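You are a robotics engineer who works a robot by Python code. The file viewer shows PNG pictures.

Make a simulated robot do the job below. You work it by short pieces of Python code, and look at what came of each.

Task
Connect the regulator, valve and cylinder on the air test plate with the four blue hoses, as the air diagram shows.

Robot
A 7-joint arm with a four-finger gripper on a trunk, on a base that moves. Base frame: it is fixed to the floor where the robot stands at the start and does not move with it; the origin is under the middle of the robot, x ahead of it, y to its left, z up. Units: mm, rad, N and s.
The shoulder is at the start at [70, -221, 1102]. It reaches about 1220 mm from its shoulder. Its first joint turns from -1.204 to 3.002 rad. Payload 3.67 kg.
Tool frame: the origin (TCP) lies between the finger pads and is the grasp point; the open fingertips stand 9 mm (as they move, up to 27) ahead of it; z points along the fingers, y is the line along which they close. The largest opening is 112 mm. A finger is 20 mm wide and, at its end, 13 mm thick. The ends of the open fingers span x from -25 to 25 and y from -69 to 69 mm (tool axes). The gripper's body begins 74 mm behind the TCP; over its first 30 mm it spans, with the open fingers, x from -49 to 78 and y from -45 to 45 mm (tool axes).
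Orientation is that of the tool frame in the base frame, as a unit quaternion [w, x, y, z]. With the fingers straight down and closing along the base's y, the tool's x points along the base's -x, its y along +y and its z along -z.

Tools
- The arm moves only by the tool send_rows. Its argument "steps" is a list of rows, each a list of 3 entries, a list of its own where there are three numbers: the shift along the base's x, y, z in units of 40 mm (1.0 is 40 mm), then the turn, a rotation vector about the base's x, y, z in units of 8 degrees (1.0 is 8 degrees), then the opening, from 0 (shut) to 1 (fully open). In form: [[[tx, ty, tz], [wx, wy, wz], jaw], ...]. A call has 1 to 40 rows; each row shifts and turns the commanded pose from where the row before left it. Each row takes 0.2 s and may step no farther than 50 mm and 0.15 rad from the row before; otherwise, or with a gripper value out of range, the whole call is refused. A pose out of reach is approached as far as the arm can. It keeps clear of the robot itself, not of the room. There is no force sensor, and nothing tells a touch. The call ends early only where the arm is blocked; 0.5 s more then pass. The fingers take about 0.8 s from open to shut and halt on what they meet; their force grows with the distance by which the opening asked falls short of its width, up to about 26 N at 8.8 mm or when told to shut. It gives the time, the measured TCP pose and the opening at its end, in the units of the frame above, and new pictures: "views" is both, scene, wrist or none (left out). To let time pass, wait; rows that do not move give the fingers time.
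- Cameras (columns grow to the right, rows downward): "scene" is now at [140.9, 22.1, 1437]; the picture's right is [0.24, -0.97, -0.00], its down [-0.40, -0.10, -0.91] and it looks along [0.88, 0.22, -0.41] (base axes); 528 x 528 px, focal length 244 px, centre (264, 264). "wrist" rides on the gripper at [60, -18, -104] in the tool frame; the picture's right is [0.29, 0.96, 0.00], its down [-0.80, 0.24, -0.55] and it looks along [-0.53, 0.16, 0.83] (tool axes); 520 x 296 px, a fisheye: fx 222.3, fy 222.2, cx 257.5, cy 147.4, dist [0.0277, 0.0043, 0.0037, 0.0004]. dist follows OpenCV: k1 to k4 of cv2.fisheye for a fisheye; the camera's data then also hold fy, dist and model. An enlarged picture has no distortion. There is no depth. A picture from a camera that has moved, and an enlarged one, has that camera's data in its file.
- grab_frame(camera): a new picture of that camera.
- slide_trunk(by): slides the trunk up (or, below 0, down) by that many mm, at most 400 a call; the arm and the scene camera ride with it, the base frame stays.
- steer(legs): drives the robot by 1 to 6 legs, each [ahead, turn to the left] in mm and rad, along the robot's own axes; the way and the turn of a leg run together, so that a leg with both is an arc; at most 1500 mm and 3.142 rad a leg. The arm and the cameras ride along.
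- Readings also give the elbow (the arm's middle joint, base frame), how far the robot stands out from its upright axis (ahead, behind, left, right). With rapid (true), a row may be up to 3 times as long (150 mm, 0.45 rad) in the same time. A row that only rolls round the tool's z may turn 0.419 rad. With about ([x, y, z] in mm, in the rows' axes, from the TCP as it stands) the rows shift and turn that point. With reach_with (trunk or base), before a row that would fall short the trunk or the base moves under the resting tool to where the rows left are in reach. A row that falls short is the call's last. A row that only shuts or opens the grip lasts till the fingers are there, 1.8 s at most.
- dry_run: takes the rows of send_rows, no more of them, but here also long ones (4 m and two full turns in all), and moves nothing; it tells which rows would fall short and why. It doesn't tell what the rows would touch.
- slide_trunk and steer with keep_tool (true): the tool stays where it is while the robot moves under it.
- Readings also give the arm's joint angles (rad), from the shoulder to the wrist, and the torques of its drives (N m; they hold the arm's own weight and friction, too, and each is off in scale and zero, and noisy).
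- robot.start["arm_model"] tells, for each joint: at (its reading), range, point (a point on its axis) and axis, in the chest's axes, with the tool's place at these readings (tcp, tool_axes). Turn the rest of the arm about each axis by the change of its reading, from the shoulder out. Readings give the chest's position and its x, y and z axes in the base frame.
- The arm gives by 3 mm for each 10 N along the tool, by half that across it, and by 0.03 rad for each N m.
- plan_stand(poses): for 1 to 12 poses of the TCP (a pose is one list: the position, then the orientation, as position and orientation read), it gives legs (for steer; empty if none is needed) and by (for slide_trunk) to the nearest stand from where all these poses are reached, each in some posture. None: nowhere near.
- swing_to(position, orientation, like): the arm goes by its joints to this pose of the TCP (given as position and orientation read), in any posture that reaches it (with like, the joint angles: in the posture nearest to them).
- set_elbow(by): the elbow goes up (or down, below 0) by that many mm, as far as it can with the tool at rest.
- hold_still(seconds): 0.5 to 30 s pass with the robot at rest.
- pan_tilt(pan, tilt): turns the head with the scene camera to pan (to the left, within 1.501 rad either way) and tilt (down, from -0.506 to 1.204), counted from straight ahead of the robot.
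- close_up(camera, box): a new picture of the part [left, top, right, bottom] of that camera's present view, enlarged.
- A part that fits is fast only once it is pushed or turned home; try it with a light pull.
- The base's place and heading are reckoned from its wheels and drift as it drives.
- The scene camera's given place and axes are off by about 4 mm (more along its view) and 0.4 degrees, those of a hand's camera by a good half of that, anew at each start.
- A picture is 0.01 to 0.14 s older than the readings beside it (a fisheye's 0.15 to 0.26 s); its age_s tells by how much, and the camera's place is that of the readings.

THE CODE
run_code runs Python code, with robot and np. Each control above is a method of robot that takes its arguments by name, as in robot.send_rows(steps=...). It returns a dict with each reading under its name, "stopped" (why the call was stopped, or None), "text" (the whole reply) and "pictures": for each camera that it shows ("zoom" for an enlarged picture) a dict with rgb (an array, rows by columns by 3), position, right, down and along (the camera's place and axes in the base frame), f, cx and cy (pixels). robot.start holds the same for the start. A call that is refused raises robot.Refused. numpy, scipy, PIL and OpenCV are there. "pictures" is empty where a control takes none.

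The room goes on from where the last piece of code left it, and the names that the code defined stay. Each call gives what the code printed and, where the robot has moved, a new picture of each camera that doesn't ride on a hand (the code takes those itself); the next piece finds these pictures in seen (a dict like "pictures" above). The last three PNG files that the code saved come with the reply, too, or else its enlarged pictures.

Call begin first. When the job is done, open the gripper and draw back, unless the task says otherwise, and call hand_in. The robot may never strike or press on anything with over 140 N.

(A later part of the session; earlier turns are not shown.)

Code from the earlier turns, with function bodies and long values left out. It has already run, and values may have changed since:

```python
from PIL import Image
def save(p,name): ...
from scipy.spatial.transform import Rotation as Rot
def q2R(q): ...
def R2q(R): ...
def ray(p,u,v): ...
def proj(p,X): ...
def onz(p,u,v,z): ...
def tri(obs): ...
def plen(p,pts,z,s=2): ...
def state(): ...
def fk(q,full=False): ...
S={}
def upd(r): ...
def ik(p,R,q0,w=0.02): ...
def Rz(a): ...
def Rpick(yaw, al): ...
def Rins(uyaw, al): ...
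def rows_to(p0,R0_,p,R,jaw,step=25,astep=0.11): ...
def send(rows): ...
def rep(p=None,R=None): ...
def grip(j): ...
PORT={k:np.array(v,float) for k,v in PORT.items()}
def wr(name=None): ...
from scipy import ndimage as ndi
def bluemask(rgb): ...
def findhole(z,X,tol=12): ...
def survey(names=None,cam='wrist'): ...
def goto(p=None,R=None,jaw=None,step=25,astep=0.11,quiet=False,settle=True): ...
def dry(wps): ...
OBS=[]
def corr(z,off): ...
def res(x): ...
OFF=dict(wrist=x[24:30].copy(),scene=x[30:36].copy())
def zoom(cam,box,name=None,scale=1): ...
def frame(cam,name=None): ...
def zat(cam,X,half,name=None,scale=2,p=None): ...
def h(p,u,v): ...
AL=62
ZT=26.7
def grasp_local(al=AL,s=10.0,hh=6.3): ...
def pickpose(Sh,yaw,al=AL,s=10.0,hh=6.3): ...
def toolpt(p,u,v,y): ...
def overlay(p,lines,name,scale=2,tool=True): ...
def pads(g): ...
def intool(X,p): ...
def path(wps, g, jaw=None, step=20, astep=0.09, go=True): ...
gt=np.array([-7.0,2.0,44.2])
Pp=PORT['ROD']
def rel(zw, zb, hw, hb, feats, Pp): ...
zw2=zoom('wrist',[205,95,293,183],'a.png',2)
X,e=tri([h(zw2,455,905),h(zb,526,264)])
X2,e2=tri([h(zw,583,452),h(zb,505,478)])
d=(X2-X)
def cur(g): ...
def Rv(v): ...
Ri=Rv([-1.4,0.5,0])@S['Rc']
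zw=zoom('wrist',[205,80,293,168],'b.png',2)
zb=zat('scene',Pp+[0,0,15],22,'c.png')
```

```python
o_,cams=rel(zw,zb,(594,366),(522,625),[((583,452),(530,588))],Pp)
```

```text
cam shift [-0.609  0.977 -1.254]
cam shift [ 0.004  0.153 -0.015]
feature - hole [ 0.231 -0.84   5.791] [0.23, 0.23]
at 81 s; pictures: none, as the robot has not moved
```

```python
X0=cur(gt)+[-0.2,0.7,0]
path([(X0,Ri)],gt); path([(X0+[0,0,-6],Ri)],gt,step=2); path([(X0+[0,0,-11],Ri)],gt,step=2)
zw=zoom('wrist',[205,80,293,168],'b.png',2)
zb=zat('scene',Pp+[0,0,15],22,'c.png')
```

```text
p [1019.2  384.  1009.2] gap 14.1 q [ 2.363  0.002  0.613  1.569 -0.808 -1.405  2.634] trunk 1101.8 err [-0.483 -1.071  0.232] [-0.239  0.084  0.024]
elbow [728.3, 216.7, 1449.8] tau [35.9  10.79  9.48 -8.28 -0.38 -0.7   0.29]
p [1019.5  384.9 1004.7] gap 14.1 q [ 2.36  -0.002  0.609  1.569 -0.808 -1.398  2.635] trunk 1101.8 err [-0.183 -0.171  1.732] [-0.239  0.084  0.024]
elbow [730.1, 219.2, 1448.1] tau [35.13 11.76  8.64 -8.83 -0.24 -0.75  0.06]
p [1018.4  385.9 1000.4] gap 14.1 q [ 2.356 -0.005  0.606  1.571 -0.808 -1.395  2.639] trunk 1101.8 err [-1.283  0.829  2.432] [-0.225  0.24  -0.017]
elbow [734.2, 218.7, 1446.3] tau [35.15 10.71  8.17 -7.3  -0.28 -0.41  0.11]
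at 84 s; pictures: scene, b.png, c.png
```

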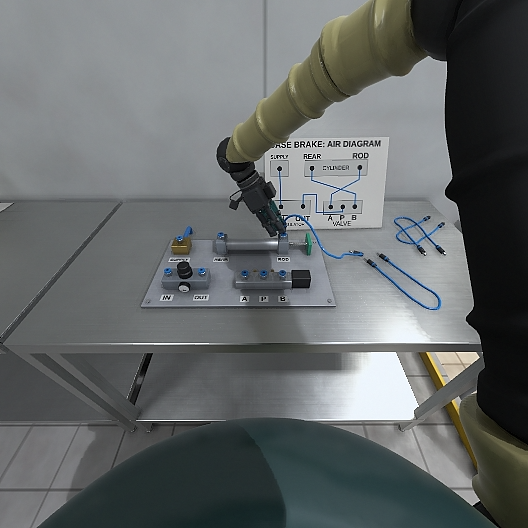

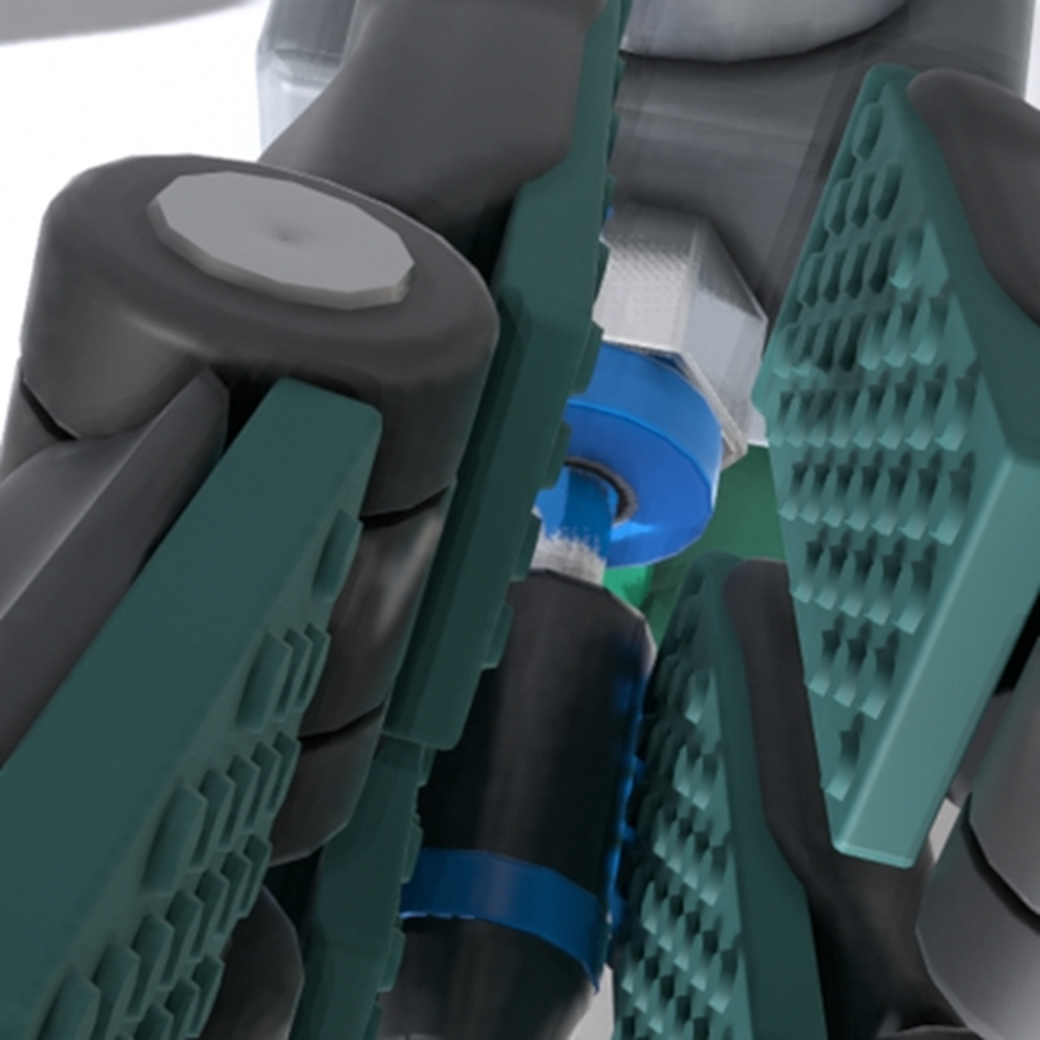

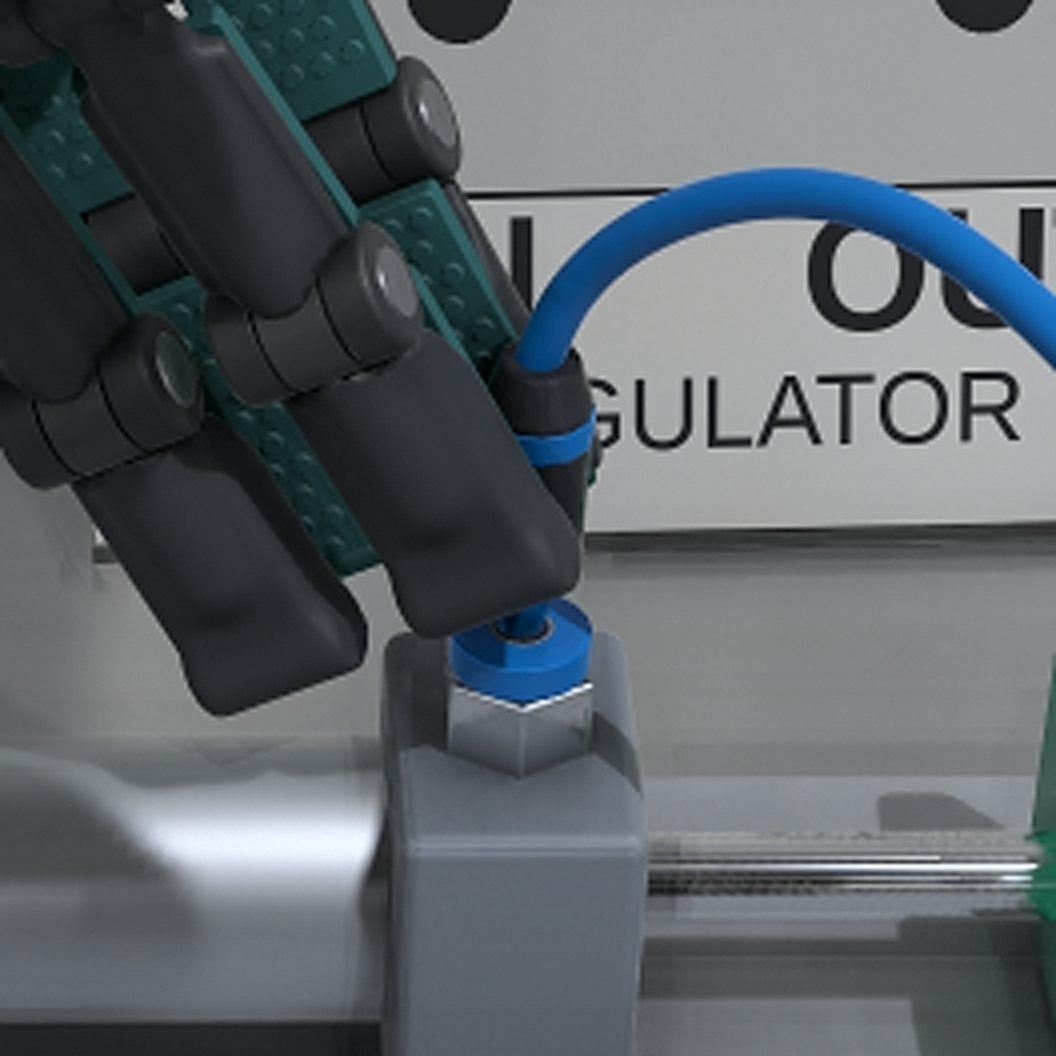

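```python
def taum(n=4):
    T=[S['tau']]
    for _ in range(n-1): upd(robot.hold_still(seconds=0.5)); T.append(S['tau'])
    return np.mean(T,0)
def force(dtau,g):
    p,R,pts,axs=fk(S['q'],True); X=p+R@g
    J=np.array([np.cross(axs[i],(X-pts[i])/1000) for i in range(7)])
    W=1/np.array([1.2,1.2,0.7,0.6,0.12,0.12,0.1])
    return -np.linalg.lstsq(J*W[:,None],dtau*W,rcond=None)[0]   # force of the world on the tool
t0=taum(); ims=[]
for dz in (-14,-17,-20,-22):
    path([(X0+[0,0,dz],Ri)],gt,step=1.5); print(dz,'F',force(taum(3)-t0,gt))
    ims.append(zoom('wrist',[225,105,275,165])['rgb'])
Image.fromarray(np.hstack(ims)).save('a.png')
zb=zat('scene',Pp+[0,0,15],22,'c.png')
```

```text
p [1018.7  384.7  996.5] gap 14.1 q [ 2.353 -0.009  0.602  1.571 -0.808 -1.389  2.641] trunk 1101.8 err [-0.983 -0.371  1.532] [-0.395  0.098  0.028]
elbow [734.2, 224.7, 1446.6] tau [33.37 10.9   6.92 -7.65 -0.16 -0.33  0.21]
-14 F [ 0.509 -0.158  0.485]
p [1017.4  384.8  995.2] gap 14.1 q [ 2.351 -0.012  0.599  1.571 -0.81  -1.389  2.641] trunk 1101.8 err [-2.283 -0.271  3.232] [-0.592  0.115  0.018]
elbow [736.6, 225.6, 1443.5] tau [31.74  8.62  7.47 -6.69  0.69  0.17  0.22]
-17 F [ 1.474 -1.057  4.61 ]
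p [1019.1  386.8  995.5] gap 14.1 q [ 2.344 -0.01   0.604  1.569 -0.819 -1.393  2.649] trunk 1101.7 err [-0.583  1.729  6.532] [-0.833  0.057  0.045]
elbow [740.9, 222.1, 1441.9] tau [29.54  8.41  7.83 -6.34  0.47  0.7   0.22]
-20 F [ 1.06  -1.578  7.536]
p [1018.9  385.2  990.7] gap 14.1 q [ 2.342 -0.01   0.604  1.571 -0.819 -1.388  2.649] trunk 1101.6 err [-0.783  0.129  3.732] [-0.592  0.115  0.018]
elbow [738.6, 223.2, 1444.2] tau [30.55  9.49  8.17 -6.67  0.71  0.47  0.2 ]
-22 F [ 1.013 -2.032  5.064]
at 94 s; pictures: scene, c.png
```

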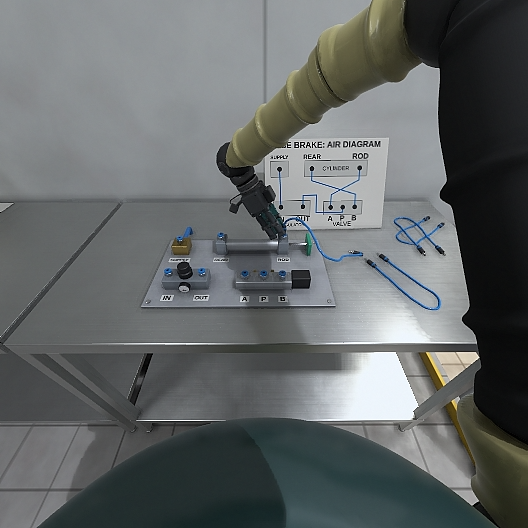

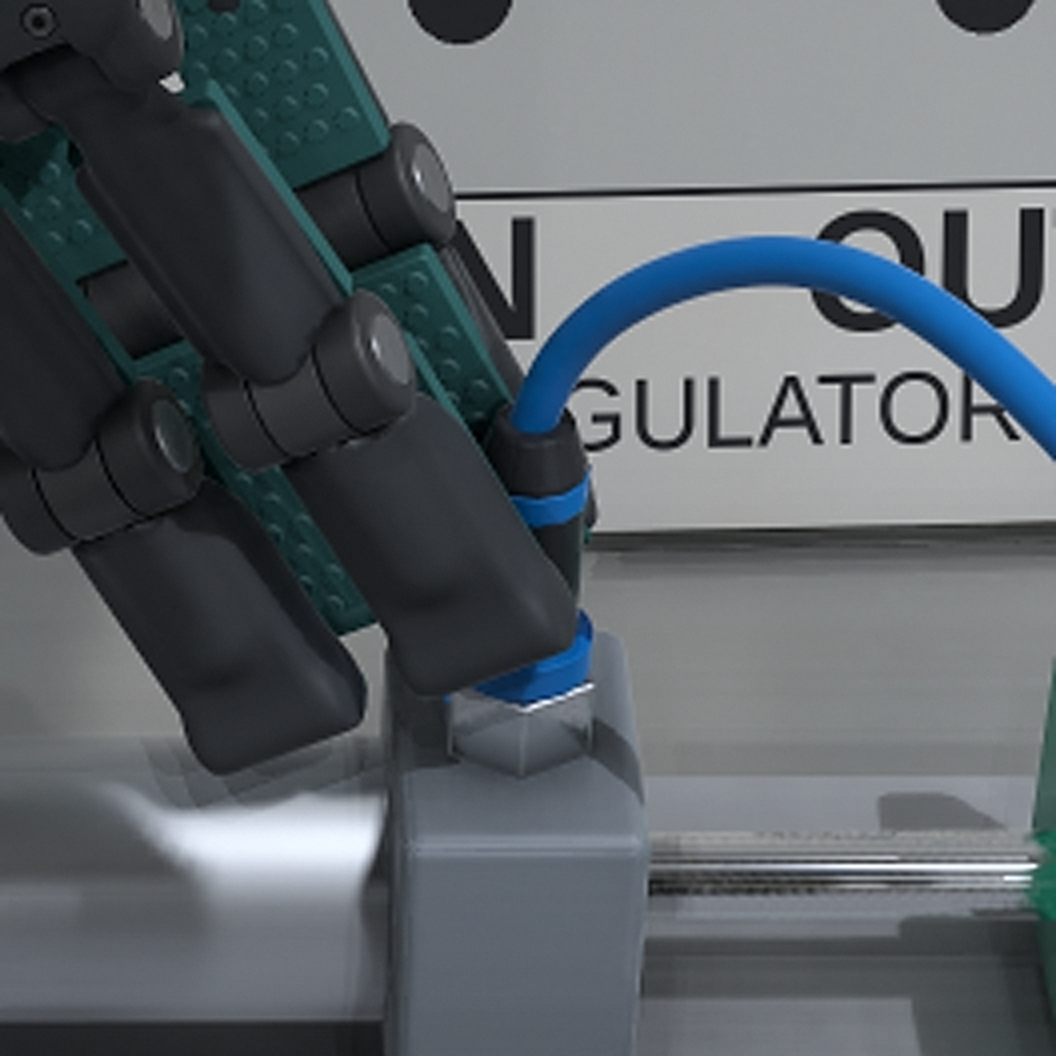

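```python
print([i.shape for i in ims])
for dz in (-24.5,-27):
    path([(X0+[0,0,dz],Ri)],gt,step=1.5); print(dz,'F',force(taum(3)-t0,gt))
    ims.append(zoom('wrist',[225,105,275,165])['rgb'])
def sheet(ims,name,n=3):
    H=max(i.shape[0] for i in ims); W=max(i.shape[1] for i in ims); m=(len(ims)+n-1)//n
    A=np.zeros((m*H,n*W,3),np.uint8)
    for k,i in enumerate(ims): A[k//n*H:k//n*H+i.shape[0],k%n*W:k%n*W+i.shape[1]]=i
    im=Image.fromarray(A); im.thumbnail((1100,1100),Image.LANCZOS); im.save(name)
sheet(ims,'a.png')
```

```text
[(520, 520, 3), (520, 520, 3), (520, 520, 3), (520, 520, 3)]
p [1018.8  385.5  989.1] gap 14.1 q [ 2.34  -0.012  0.602  1.571 -0.819 -1.386  2.649] trunk 1101.6 err [-0.883  0.429  4.632] [-0.833  0.057  0.045]
elbow [740.2, 222.9, 1442.5] tau [29.55  8.08  7.63 -5.77  0.71  0.6   0.29]
-24.5 F [ 1.071 -1.453  7.349]
p [1018.8  385.6  989. ] gap 14.1 q [ 2.339 -0.014  0.6    1.571 -0.819 -1.388  2.649] trunk 1101.6 err [-0.883  0.529  7.032] [-0.923  0.165  0.098]
elbow [744.1, 225.0, 1443.1] tau [26.74  7.82  7.72 -5.33  1.01  1.07  0.26]
-27 F [ 1.575 -2.648  9.782]
at 98 s; pictures: scene, a.png
```

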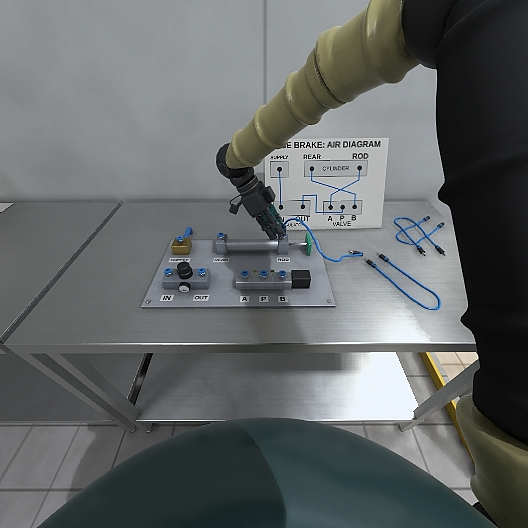

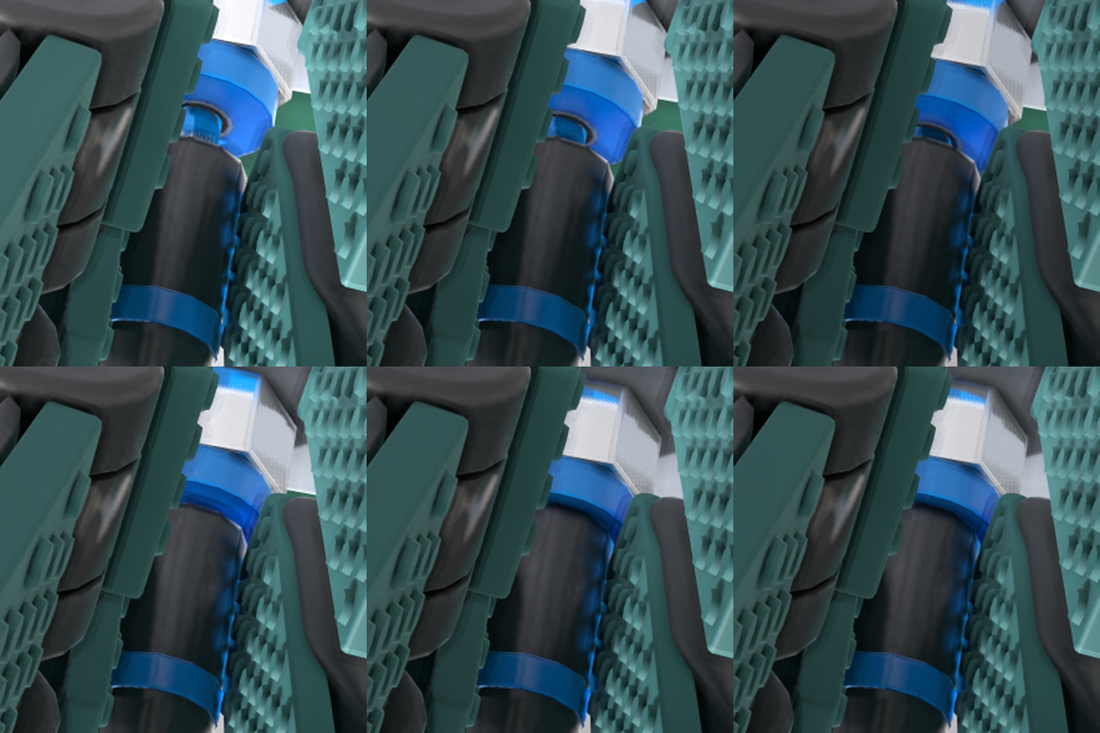

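```python
ims=[]
for dz in (-20,-17.5,-16):
    path([(X0+[0,0,dz],Ri)],gt,step=1.5); print(dz,'F',force(taum(3)-t0,gt))
    ims.append(zoom('wrist',[225,105,275,165])['rgb'])
path([(X0+[0,0,-22],Ri)],gt,step=1.5)
sheet(ims,'a.png')
```

```text
p [1018.9  385.3  989.3] gap 14.1 q [ 2.344 -0.007  0.6    1.574 -0.813 -1.379  2.646] trunk 1102.0 err [-0.783  0.229  0.332] [-0.239  0.084  0.024]
elbow [739.7, 221.3, 1442.0] tau [35.99 13.33 10.06 -8.54 -0.63 -0.53  0.12]
-20 F [-0.456  0.28  -3.623]
p [1018.9  385.1  989.5] gap 14.1 q [ 2.344 -0.005  0.602  1.576 -0.812 -1.375  2.646] trunk 1102.1 err [-0.783  0.029 -1.968] [ 0.177  0.106 -0.078]
elbow [739.8, 218.7, 1446.1] tau [ 39.15  12.64   7.66 -10.03  -1.35  -1.13   0.23]
-17.5 F [-1.895  1.473 -6.886]
p [1018.9  385.   989.6] gap 14.1 q [ 2.346 -0.003  0.602  1.578 -0.81  -1.374  2.646] trunk 1102.1 err [-0.783 -0.071 -3.368] [ 0.284  0.195 -0.015]
elbow [739.9, 218.4, 1442.6] tau [40.52 12.4   8.25 -9.86 -1.7  -1.44  0.18]
-16 F [-1.89   2.256 -8.328]
p [1018.8  385.3  989.3] gap 14.1 q [ 2.34  -0.005  0.606  1.576 -0.822 -1.382  2.653] trunk 1102.4 err [-0.883  0.229  2.332] [-0.427 -0.036  0.14 ]
elbow [740.2, 220.2, 1443.7] tau [33.25 11.27  7.43 -6.93 -0.06 -0.39  0.08]
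at 105 s; pictures: scene, a.png
```

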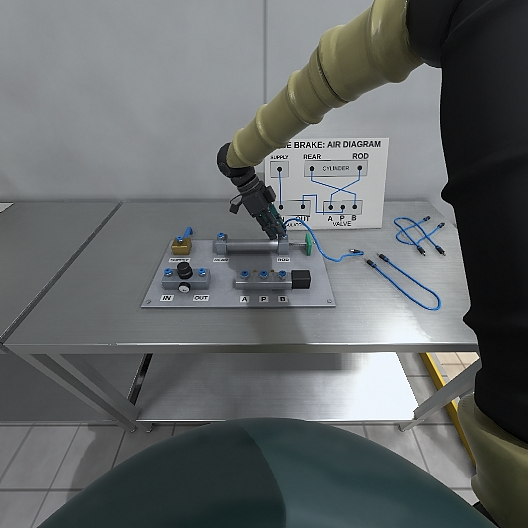

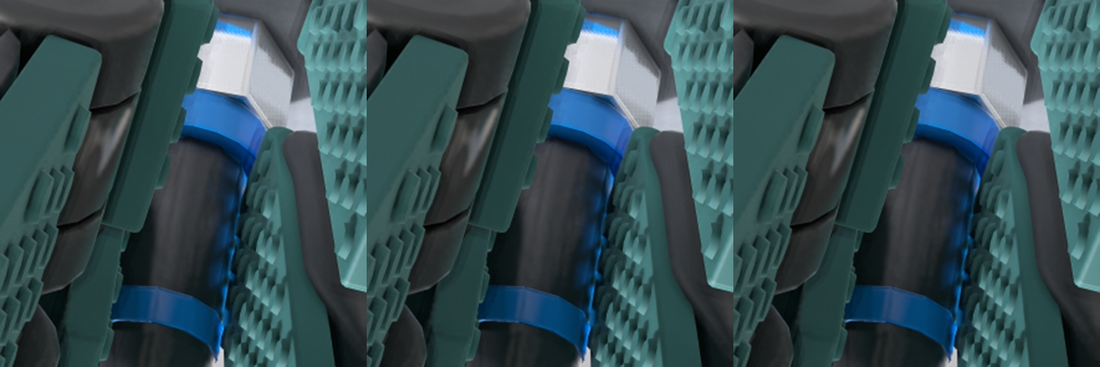

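```python
print('port in tool frame when seated',Ri.T@(Pp-np.array([1018.9,385.3,989.3])))
path([(X0+[0,0,-20.5],Ri)],gt,step=1.5)
grip(0.26)
goto(S['pc']-S['Rc'][:,2]*30+[0,10,0],step=8)
goto(S['pc']+[0,30,80],step=15)
zc=zoom('scene',[270,180,400,310],'a.png',2)
zb=zat('scene',[980,140,910],30,'c.png')
```

```text
port in tool frame when seated [-12.407   2.763  26.958]
p [1018.7  385.2  989.5] gap 14.1 q [ 2.342 -0.002  0.606  1.58  -0.82  -1.379  2.651] trunk 1102.3 err [-0.983  0.129  1.032] [-0.003 -0.152  0.165]
elbow [739.7, 219.8, 1441.4] tau [34.78 12.65  6.58 -7.34 -0.56 -1.02  0.19]
gap 28.9
p [1021.8  409.3 1016.2] gap 28.9 q [ 2.353 -0.03   0.634  1.529 -0.796 -1.435  2.642] trunk 1102.5 err [-0.558 -0.283  1.612] [-0.654  0.062  0.126]
p [1019.7  439.1 1094.5] gap 28.9 q [ 2.414 -0.052  0.682  1.445 -0.742 -1.553  2.595] trunk 1102.0 err [-2.658 -0.483 -0.088] [-0.654  0.062  0.126]
at 110 s; pictures: scene, a.png, c.png
```

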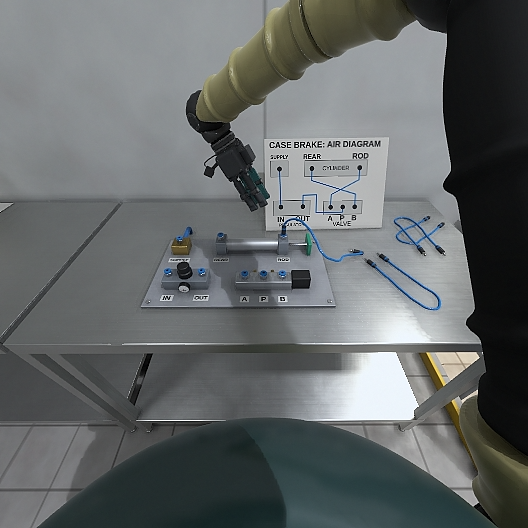

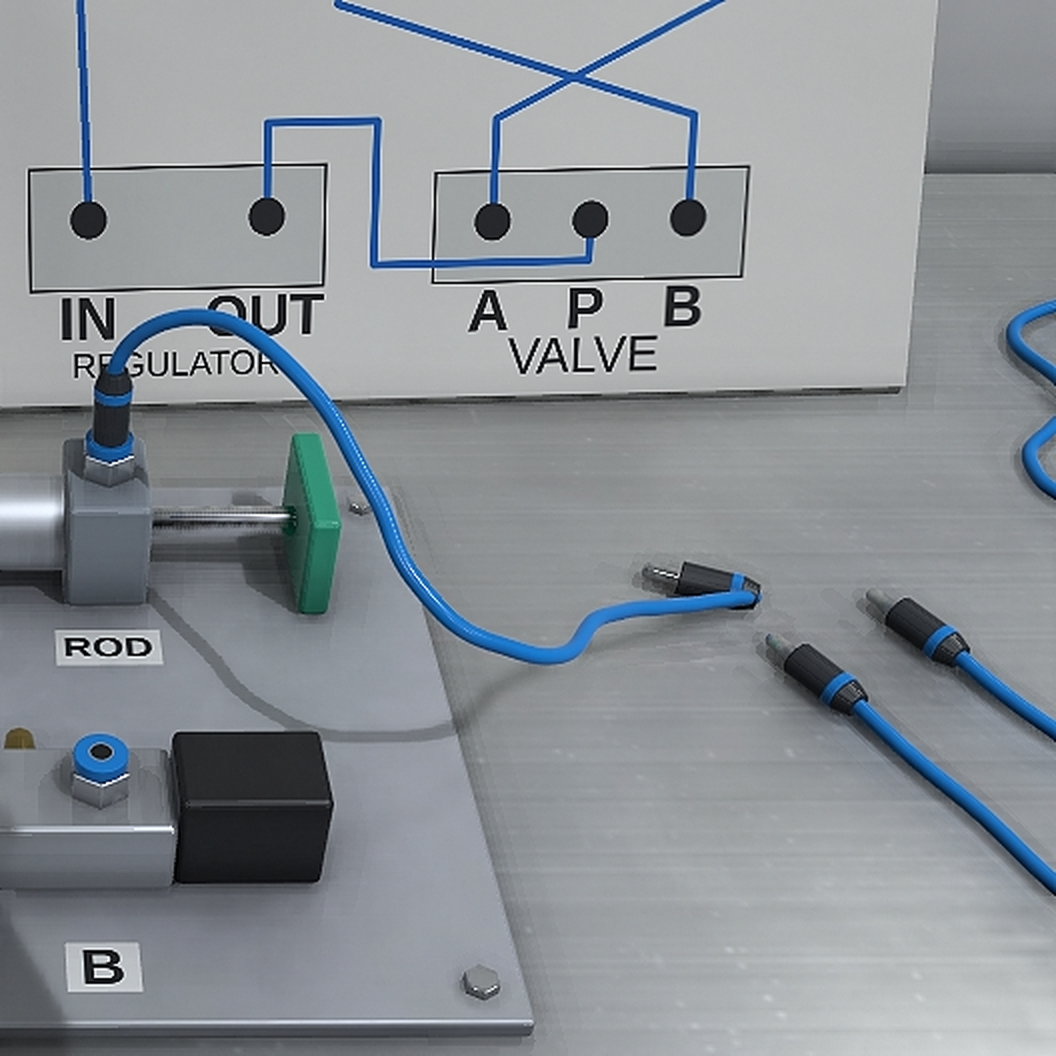

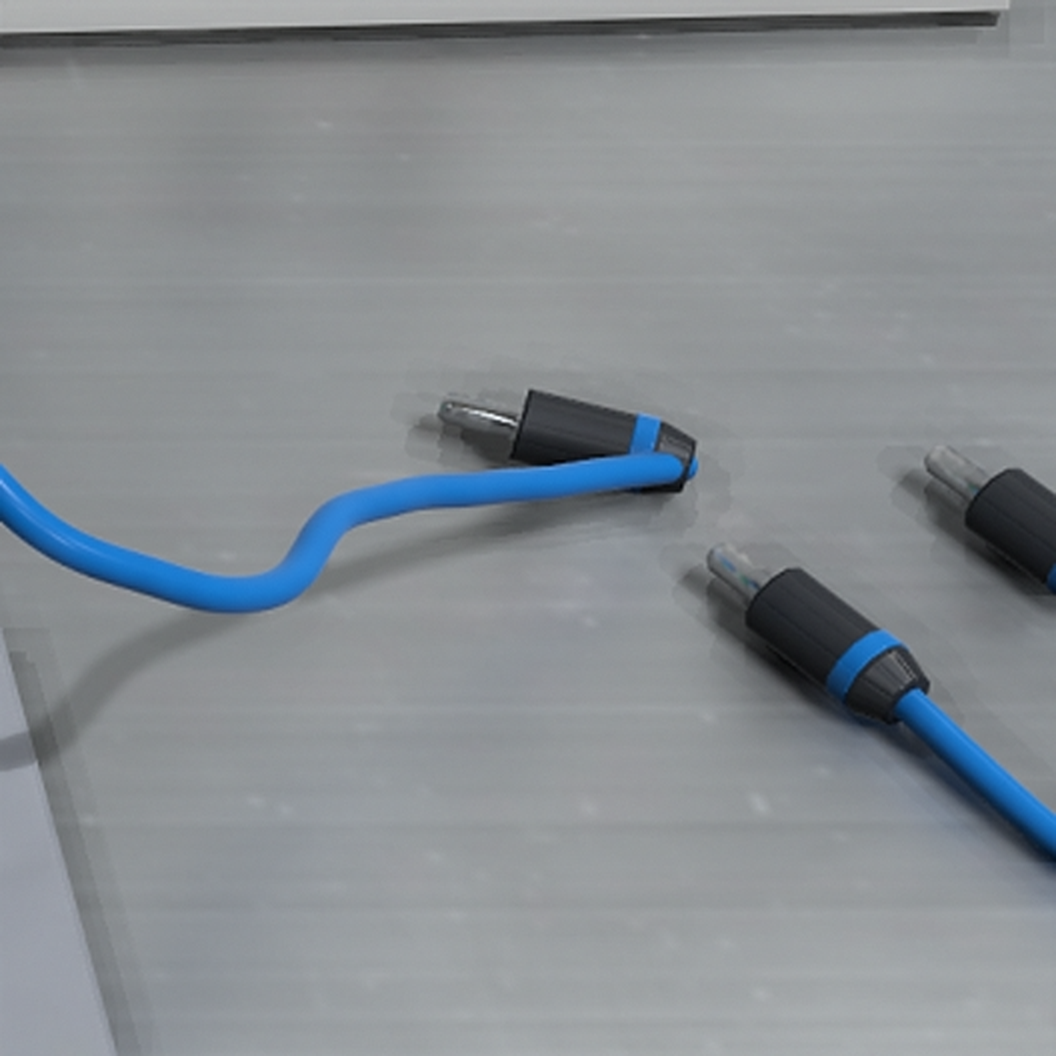

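```python
goto([960,300,1130],Rpick(90,0),jaw=0.6); goto([940,160,1050],Rpick(110,10))
w=frame('wrist','a.png')
zw=zat('wrist',[960,170,920],70,'b.png')
```

```text
p [ 960.5  300.4 1131.2] gap 67.0 q [ 2.564  0.478  0.737  1.822 -0.763 -1.241  2.393] trunk 1102.0 err [0.5 0.4 1.2] [0.    0.    0.162]
p [ 937.9  160.3 1049.8] gap 67.0 q [ 2.51   0.826  0.677  1.93  -0.88  -1.227  1.922] trunk 1101.8 err [-2.1  0.3 -0.2] [-0.181 -0.067  0.035]
at 114 s; pictures: scene, a.png, b.png
```

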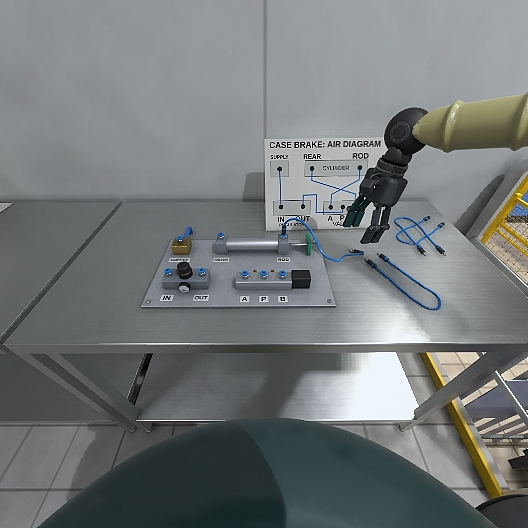

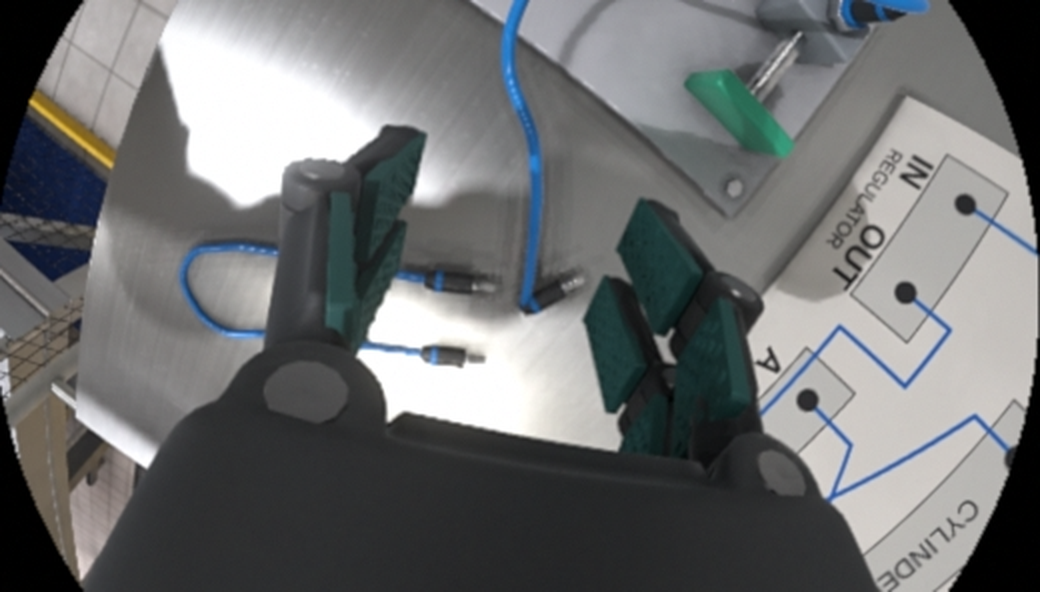

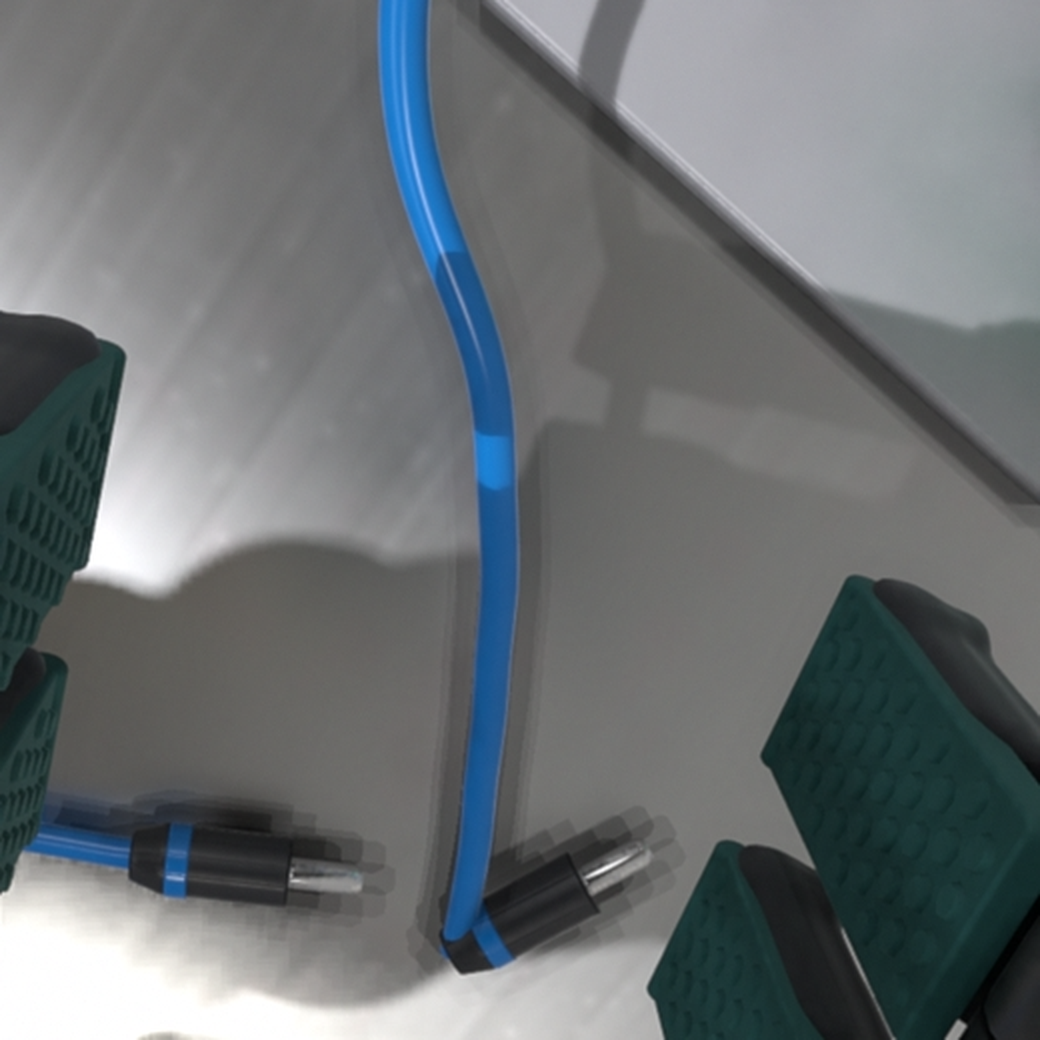

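```python
def curve3(pa,pts,pb,zr=(898,1060)):
    m=bluemask(pb['rgb']); dt=ndi.distance_transform_edt(m); out=[]
    for u,v in pts:
        zs=np.arange(zr[0],zr[1],0.5); sc=[]
        for z in zs:
            uu,vv=proj(pb,onz(pa,u/2,v/2,z)); sc.append(ndi.map_coordinates(dt,[[vv-.5],[uu-.5]],order=1)[0])
        sc=np.array(sc); lab,n=ndi.label(sc>0.5); c=[]
        for i in range(1,n+1):
            k=lab==i; c.append(onz(pa,u/2,v/2,(zs[k]*sc[k]).sum()/sc[k].sum()))
        print((u,v),[x.round(1).tolist() for x in c]); out.append(c)
    return out
curve3(zw,[(458,930),(470,870),(483,780),(492,680),(498,560),(493,440),(470,320),(425,200),(404,60)],zc)
print('plug',tri([h(zw,650,852),h(zb,438,410)]),tri([h(zw,585,884),h(zb,520,425)]),tri([h(zw,452,955),h(zb,692,466)]))
print('hose2 plug',tri([h(zw,363,882),h(zb,712,550)]))
```

```text
(458, 930) [[998.5, 108.6, 907.8]]
(470, 870) [[990.6, 121.9, 914.3]]
(483, 780) [[979.6, 138.9, 921.0]]
(492, 680) [[967.6, 155.6, 929.4]]
(498, 560) [[954.1, 172.8, 940.0]]
(493, 440) [[941.3, 186.5, 948.7]]
(470, 320) [[928.5, 197.0, 952.9]]
(425, 200) [[914.6, 204.5, 962.7]]
(404, 60) [[903.5, 215.0, 963.6]]
plug (array([1020.966,  143.12 ,  902.955]), [0.75, 0.75]) (array([1013.776,  130.714,  905.429]), [0.52, 0.52]) (array([1001.626,  103.161,  905.95 ]), [0.28, 0.28])
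hose2 plug (array([977.923, 106.317, 906.501]), [0.78, 0.78])
at 114 s; pictures: none, as the robot has not moved
```

```python
ws=[o for o in OBS if o['cam']=='wrist']
CR_=Rot.from_matrix([o['R'].T@np.c_[o['z']['right'],o['z']['down'],o['z']['along']] for o in ws]).mean().as_matrix()
print(np.mean([o['R'].T@(o['z']['position']-o['p']) for o in ws],0),np.std([o['R'].T@(o['z']['position']-o['p']) for o in ws],0),CR_.T)
CAMP=np.array([60,-18,-104.])+CR_@OFF['wrist'][:3]; CAMR=CR_@Rot.from_rotvec(OFF['wrist'][3:]).as_matrix(); print(CAMP)
def cmdcam(z):
    # wrist picture placed by the commanded pose and the fixed mount
    z=dict(z); z['position']=S['pc']+S['Rc']@CAMP; z['right'],z['down'],z['along']=(S['Rc']@CAMR).T; z['tp']=S['pc'].copy(); z['tR']=S['Rc'].copy(); return z
YC=1.5; ZAX=906.8
def grasp_local(al=AL,s=10.0,hh=6.3):
    a=np.radians(al); d=np.array([np.cos(a),0,np.sin(a)]); up=np.array([np.sin(a),0,-np.cos(a)])
    return np.array([-25,YC,ZT])+s*d+hh*up,d
Sh=np.array([1013.8,130.7,ZAX]); pg,Rg=pickpose(Sh,64,al=0,s=11,hh=5.8)
goto(pg+[0,0,80],Rg,jaw=0.26); goto(pg+[0,0,25],Rg,step=10)
zw=cmdcam(zat('wrist',Sh,50,'b.png')); overlay(zw,pads(S['gap']),'b.png')
zb=zat('scene',Sh,30,'c.png')
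```

```text
[  59.853  -17.556 -104.902] [1.222 0.956 0.943] [[ 0.288  0.958 -0.001]
 [-0.797  0.239 -0.554]
 [-0.53   0.161  0.832]]
[  58.365  -15.084 -103.568]
p [1017.3  143.9 1009.6] gap 29.1 q [ 2.478  0.597  0.504  1.782 -0.88  -1.107  2.63 ] trunk 1101.7 err [-1.289 -0.041  1.9  ] [-0.34   0.328  0.169]
p [1016.7  142.9  954.9] gap 29.1 q [ 2.419  0.593  0.48   1.805 -0.925 -1.023  2.656] trunk 1101.8 err [-1.889 -1.041  2.2  ] [-0.34   0.328  0.266]
at 118 s; pictures: scene, b.png, c.png
```

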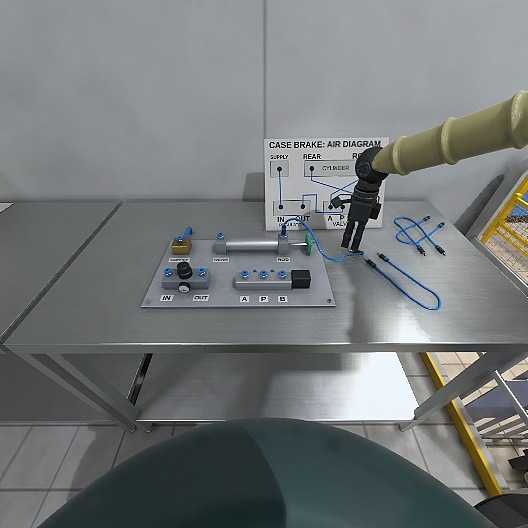

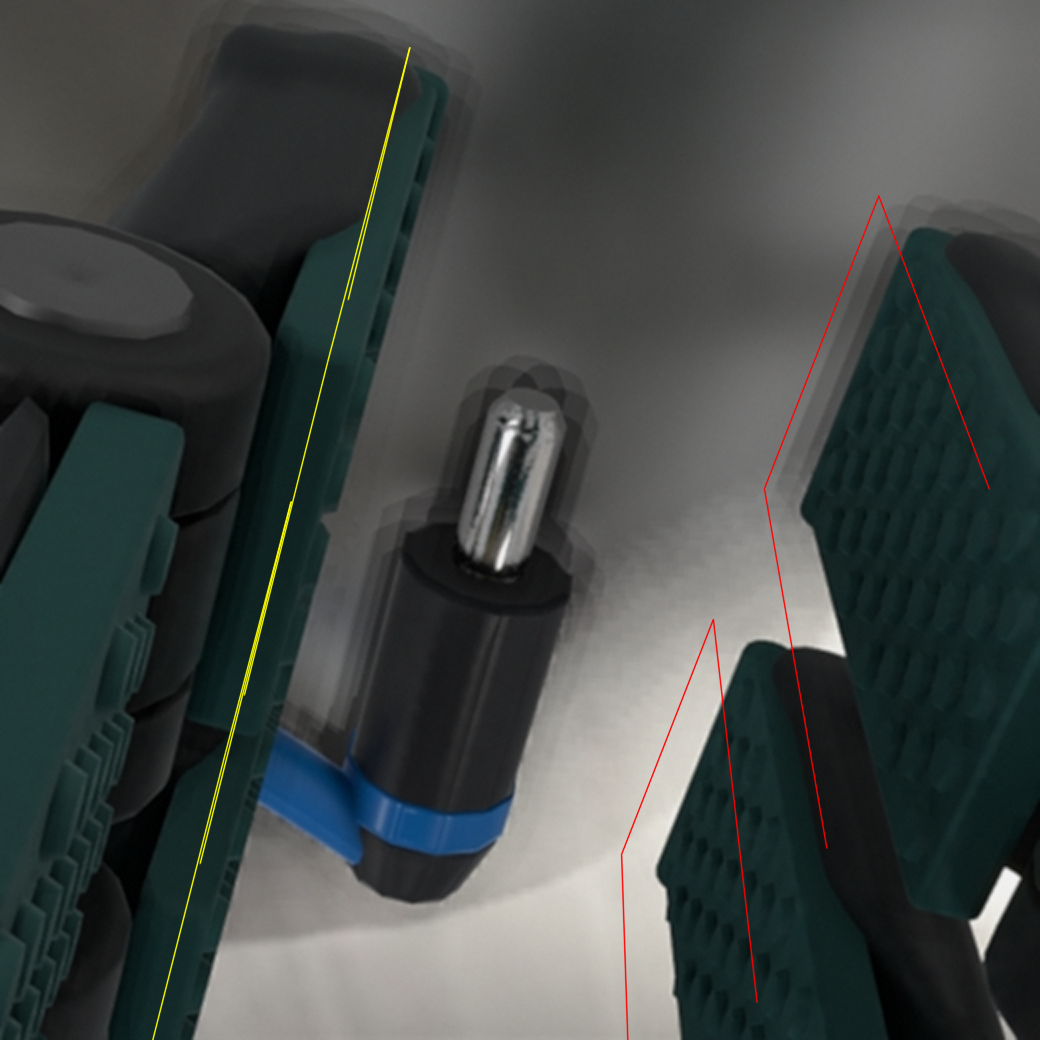

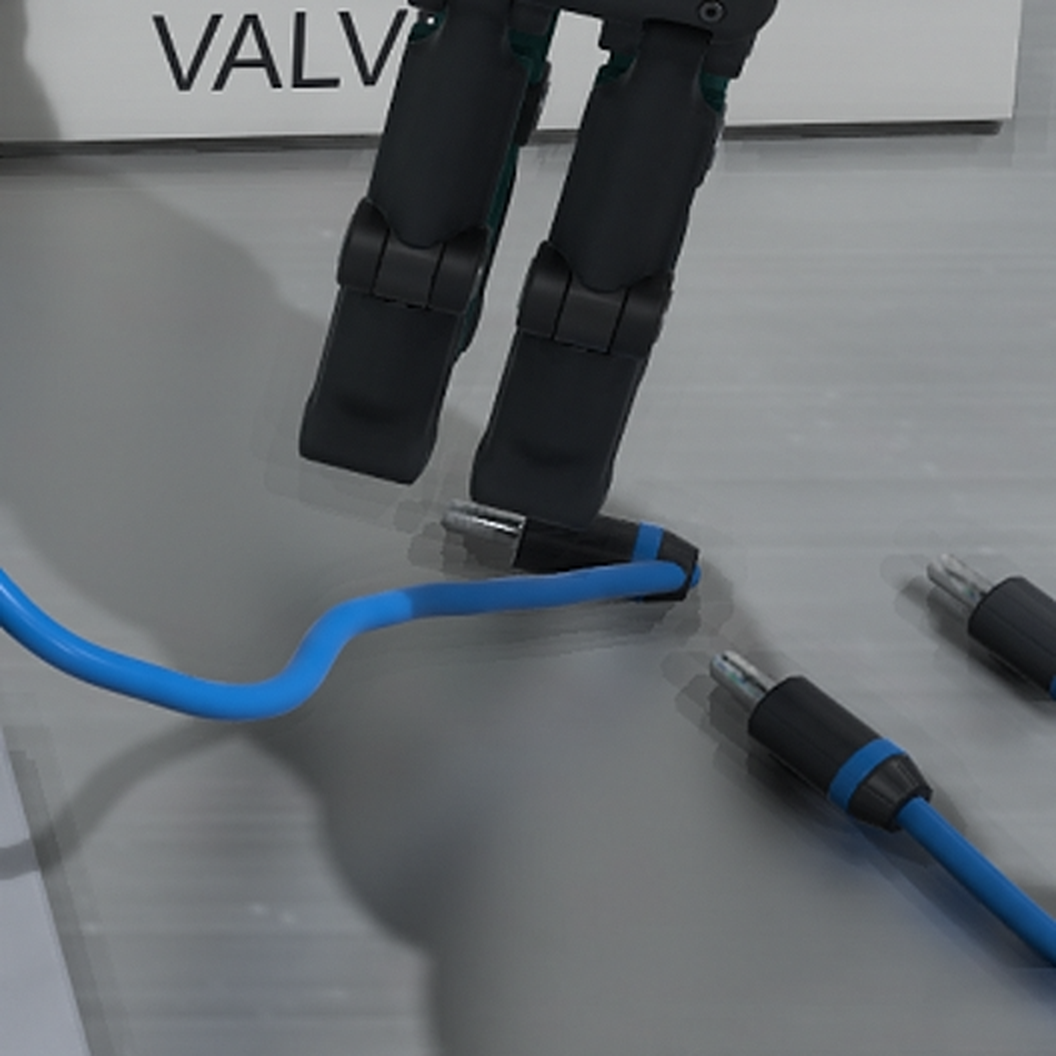

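```python
YC=2.6
def plug_from(z,tipuv,shuv,reuv,zax=None):
    zax=ZAX if zax is None else zax
    T,Sh,Re=[onz(z,u/2,v/2,zax) for u,v in (tipuv,shuv,reuv)]
    d=T-Re; yaw=np.degrees(np.arctan2(d[1],d[0])); print('tip',T,'sh',Sh,'rear',Re,'yaw',yaw,'len',np.linalg.norm(T-Sh),np.linalg.norm(Sh-Re)); return Sh,yaw
Sh,yaw=plug_from(zw,(531,402),(489,563),(420,865))
pg,Rg=pickpose(Sh,yaw,al=0,s=11,hh=5.8)
goto(pg+[0,0,12],Rg,step=8); goto(pg,Rg,step=4); grip(0)
g0,_=grasp_local(0,11,5.8)
path([(Sh+[0,0,6],Rg),([1046,148,ZAX+6],Rpick(15,0)),([1046,148,ZAX],Rpick(15,0))],g0,step=6,astep=0.07)
zb=zat('scene',[1020,150,910],30,'a.png')
grip(0.24); goto(S['pc']+[0,0,50],step=10)
zw=cmdcam(zat('wrist',[1035,145,ZAX],50,'b.png')); zb=zat('scene',[1000,150,910],40,'c.png')
```

```text
tip [1018.307  142.431  906.8  ] sh [1013.049  130.1    906.8  ] rear [1002.586  103.559  906.8  ] yaw 67.98066546530913 len 13.40461427976228 28.52894377913835
p [1014.4  143.5  940.9] gap 29.1 q [ 2.396  0.604  0.49   1.817 -0.955 -1.012  2.615] trunk 1102.4 err [-1.487 -0.554  1.2  ] [-0.351  0.316 -0.156]
p [1014.   146.   930.6] gap 29.1 q [ 2.384  0.597  0.483  1.817 -0.956 -0.997  2.615] trunk 1102.5 err [-1.887  1.946  2.9  ] [-0.479  0.506  0.003]
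gap 14.2
p [1058.   154.3  930.5] gap 14.2 q [ 2.447  0.14   0.054  1.698 -0.208 -0.77   2.985] trunk 1103.6 err [-0.85   0.165  2.8  ] [-0.045  0.341  0.061]
elbow [705.1, 126.3, 1473.4] tau [32.27 -2.84  3.47 -6.86  0.52 -0.26  0.18]
gap 27.5
p [1057.1  155.1  978.1] gap 27.5 q [ 2.512  0.054 -0.026  1.688 -0.04  -0.831  2.855] trunk 1103.4 err [-1.75   0.965  0.4  ] [0.069 0.356 0.061]
at 127 s; pictures: scene, a.png, b.png, c.png
```

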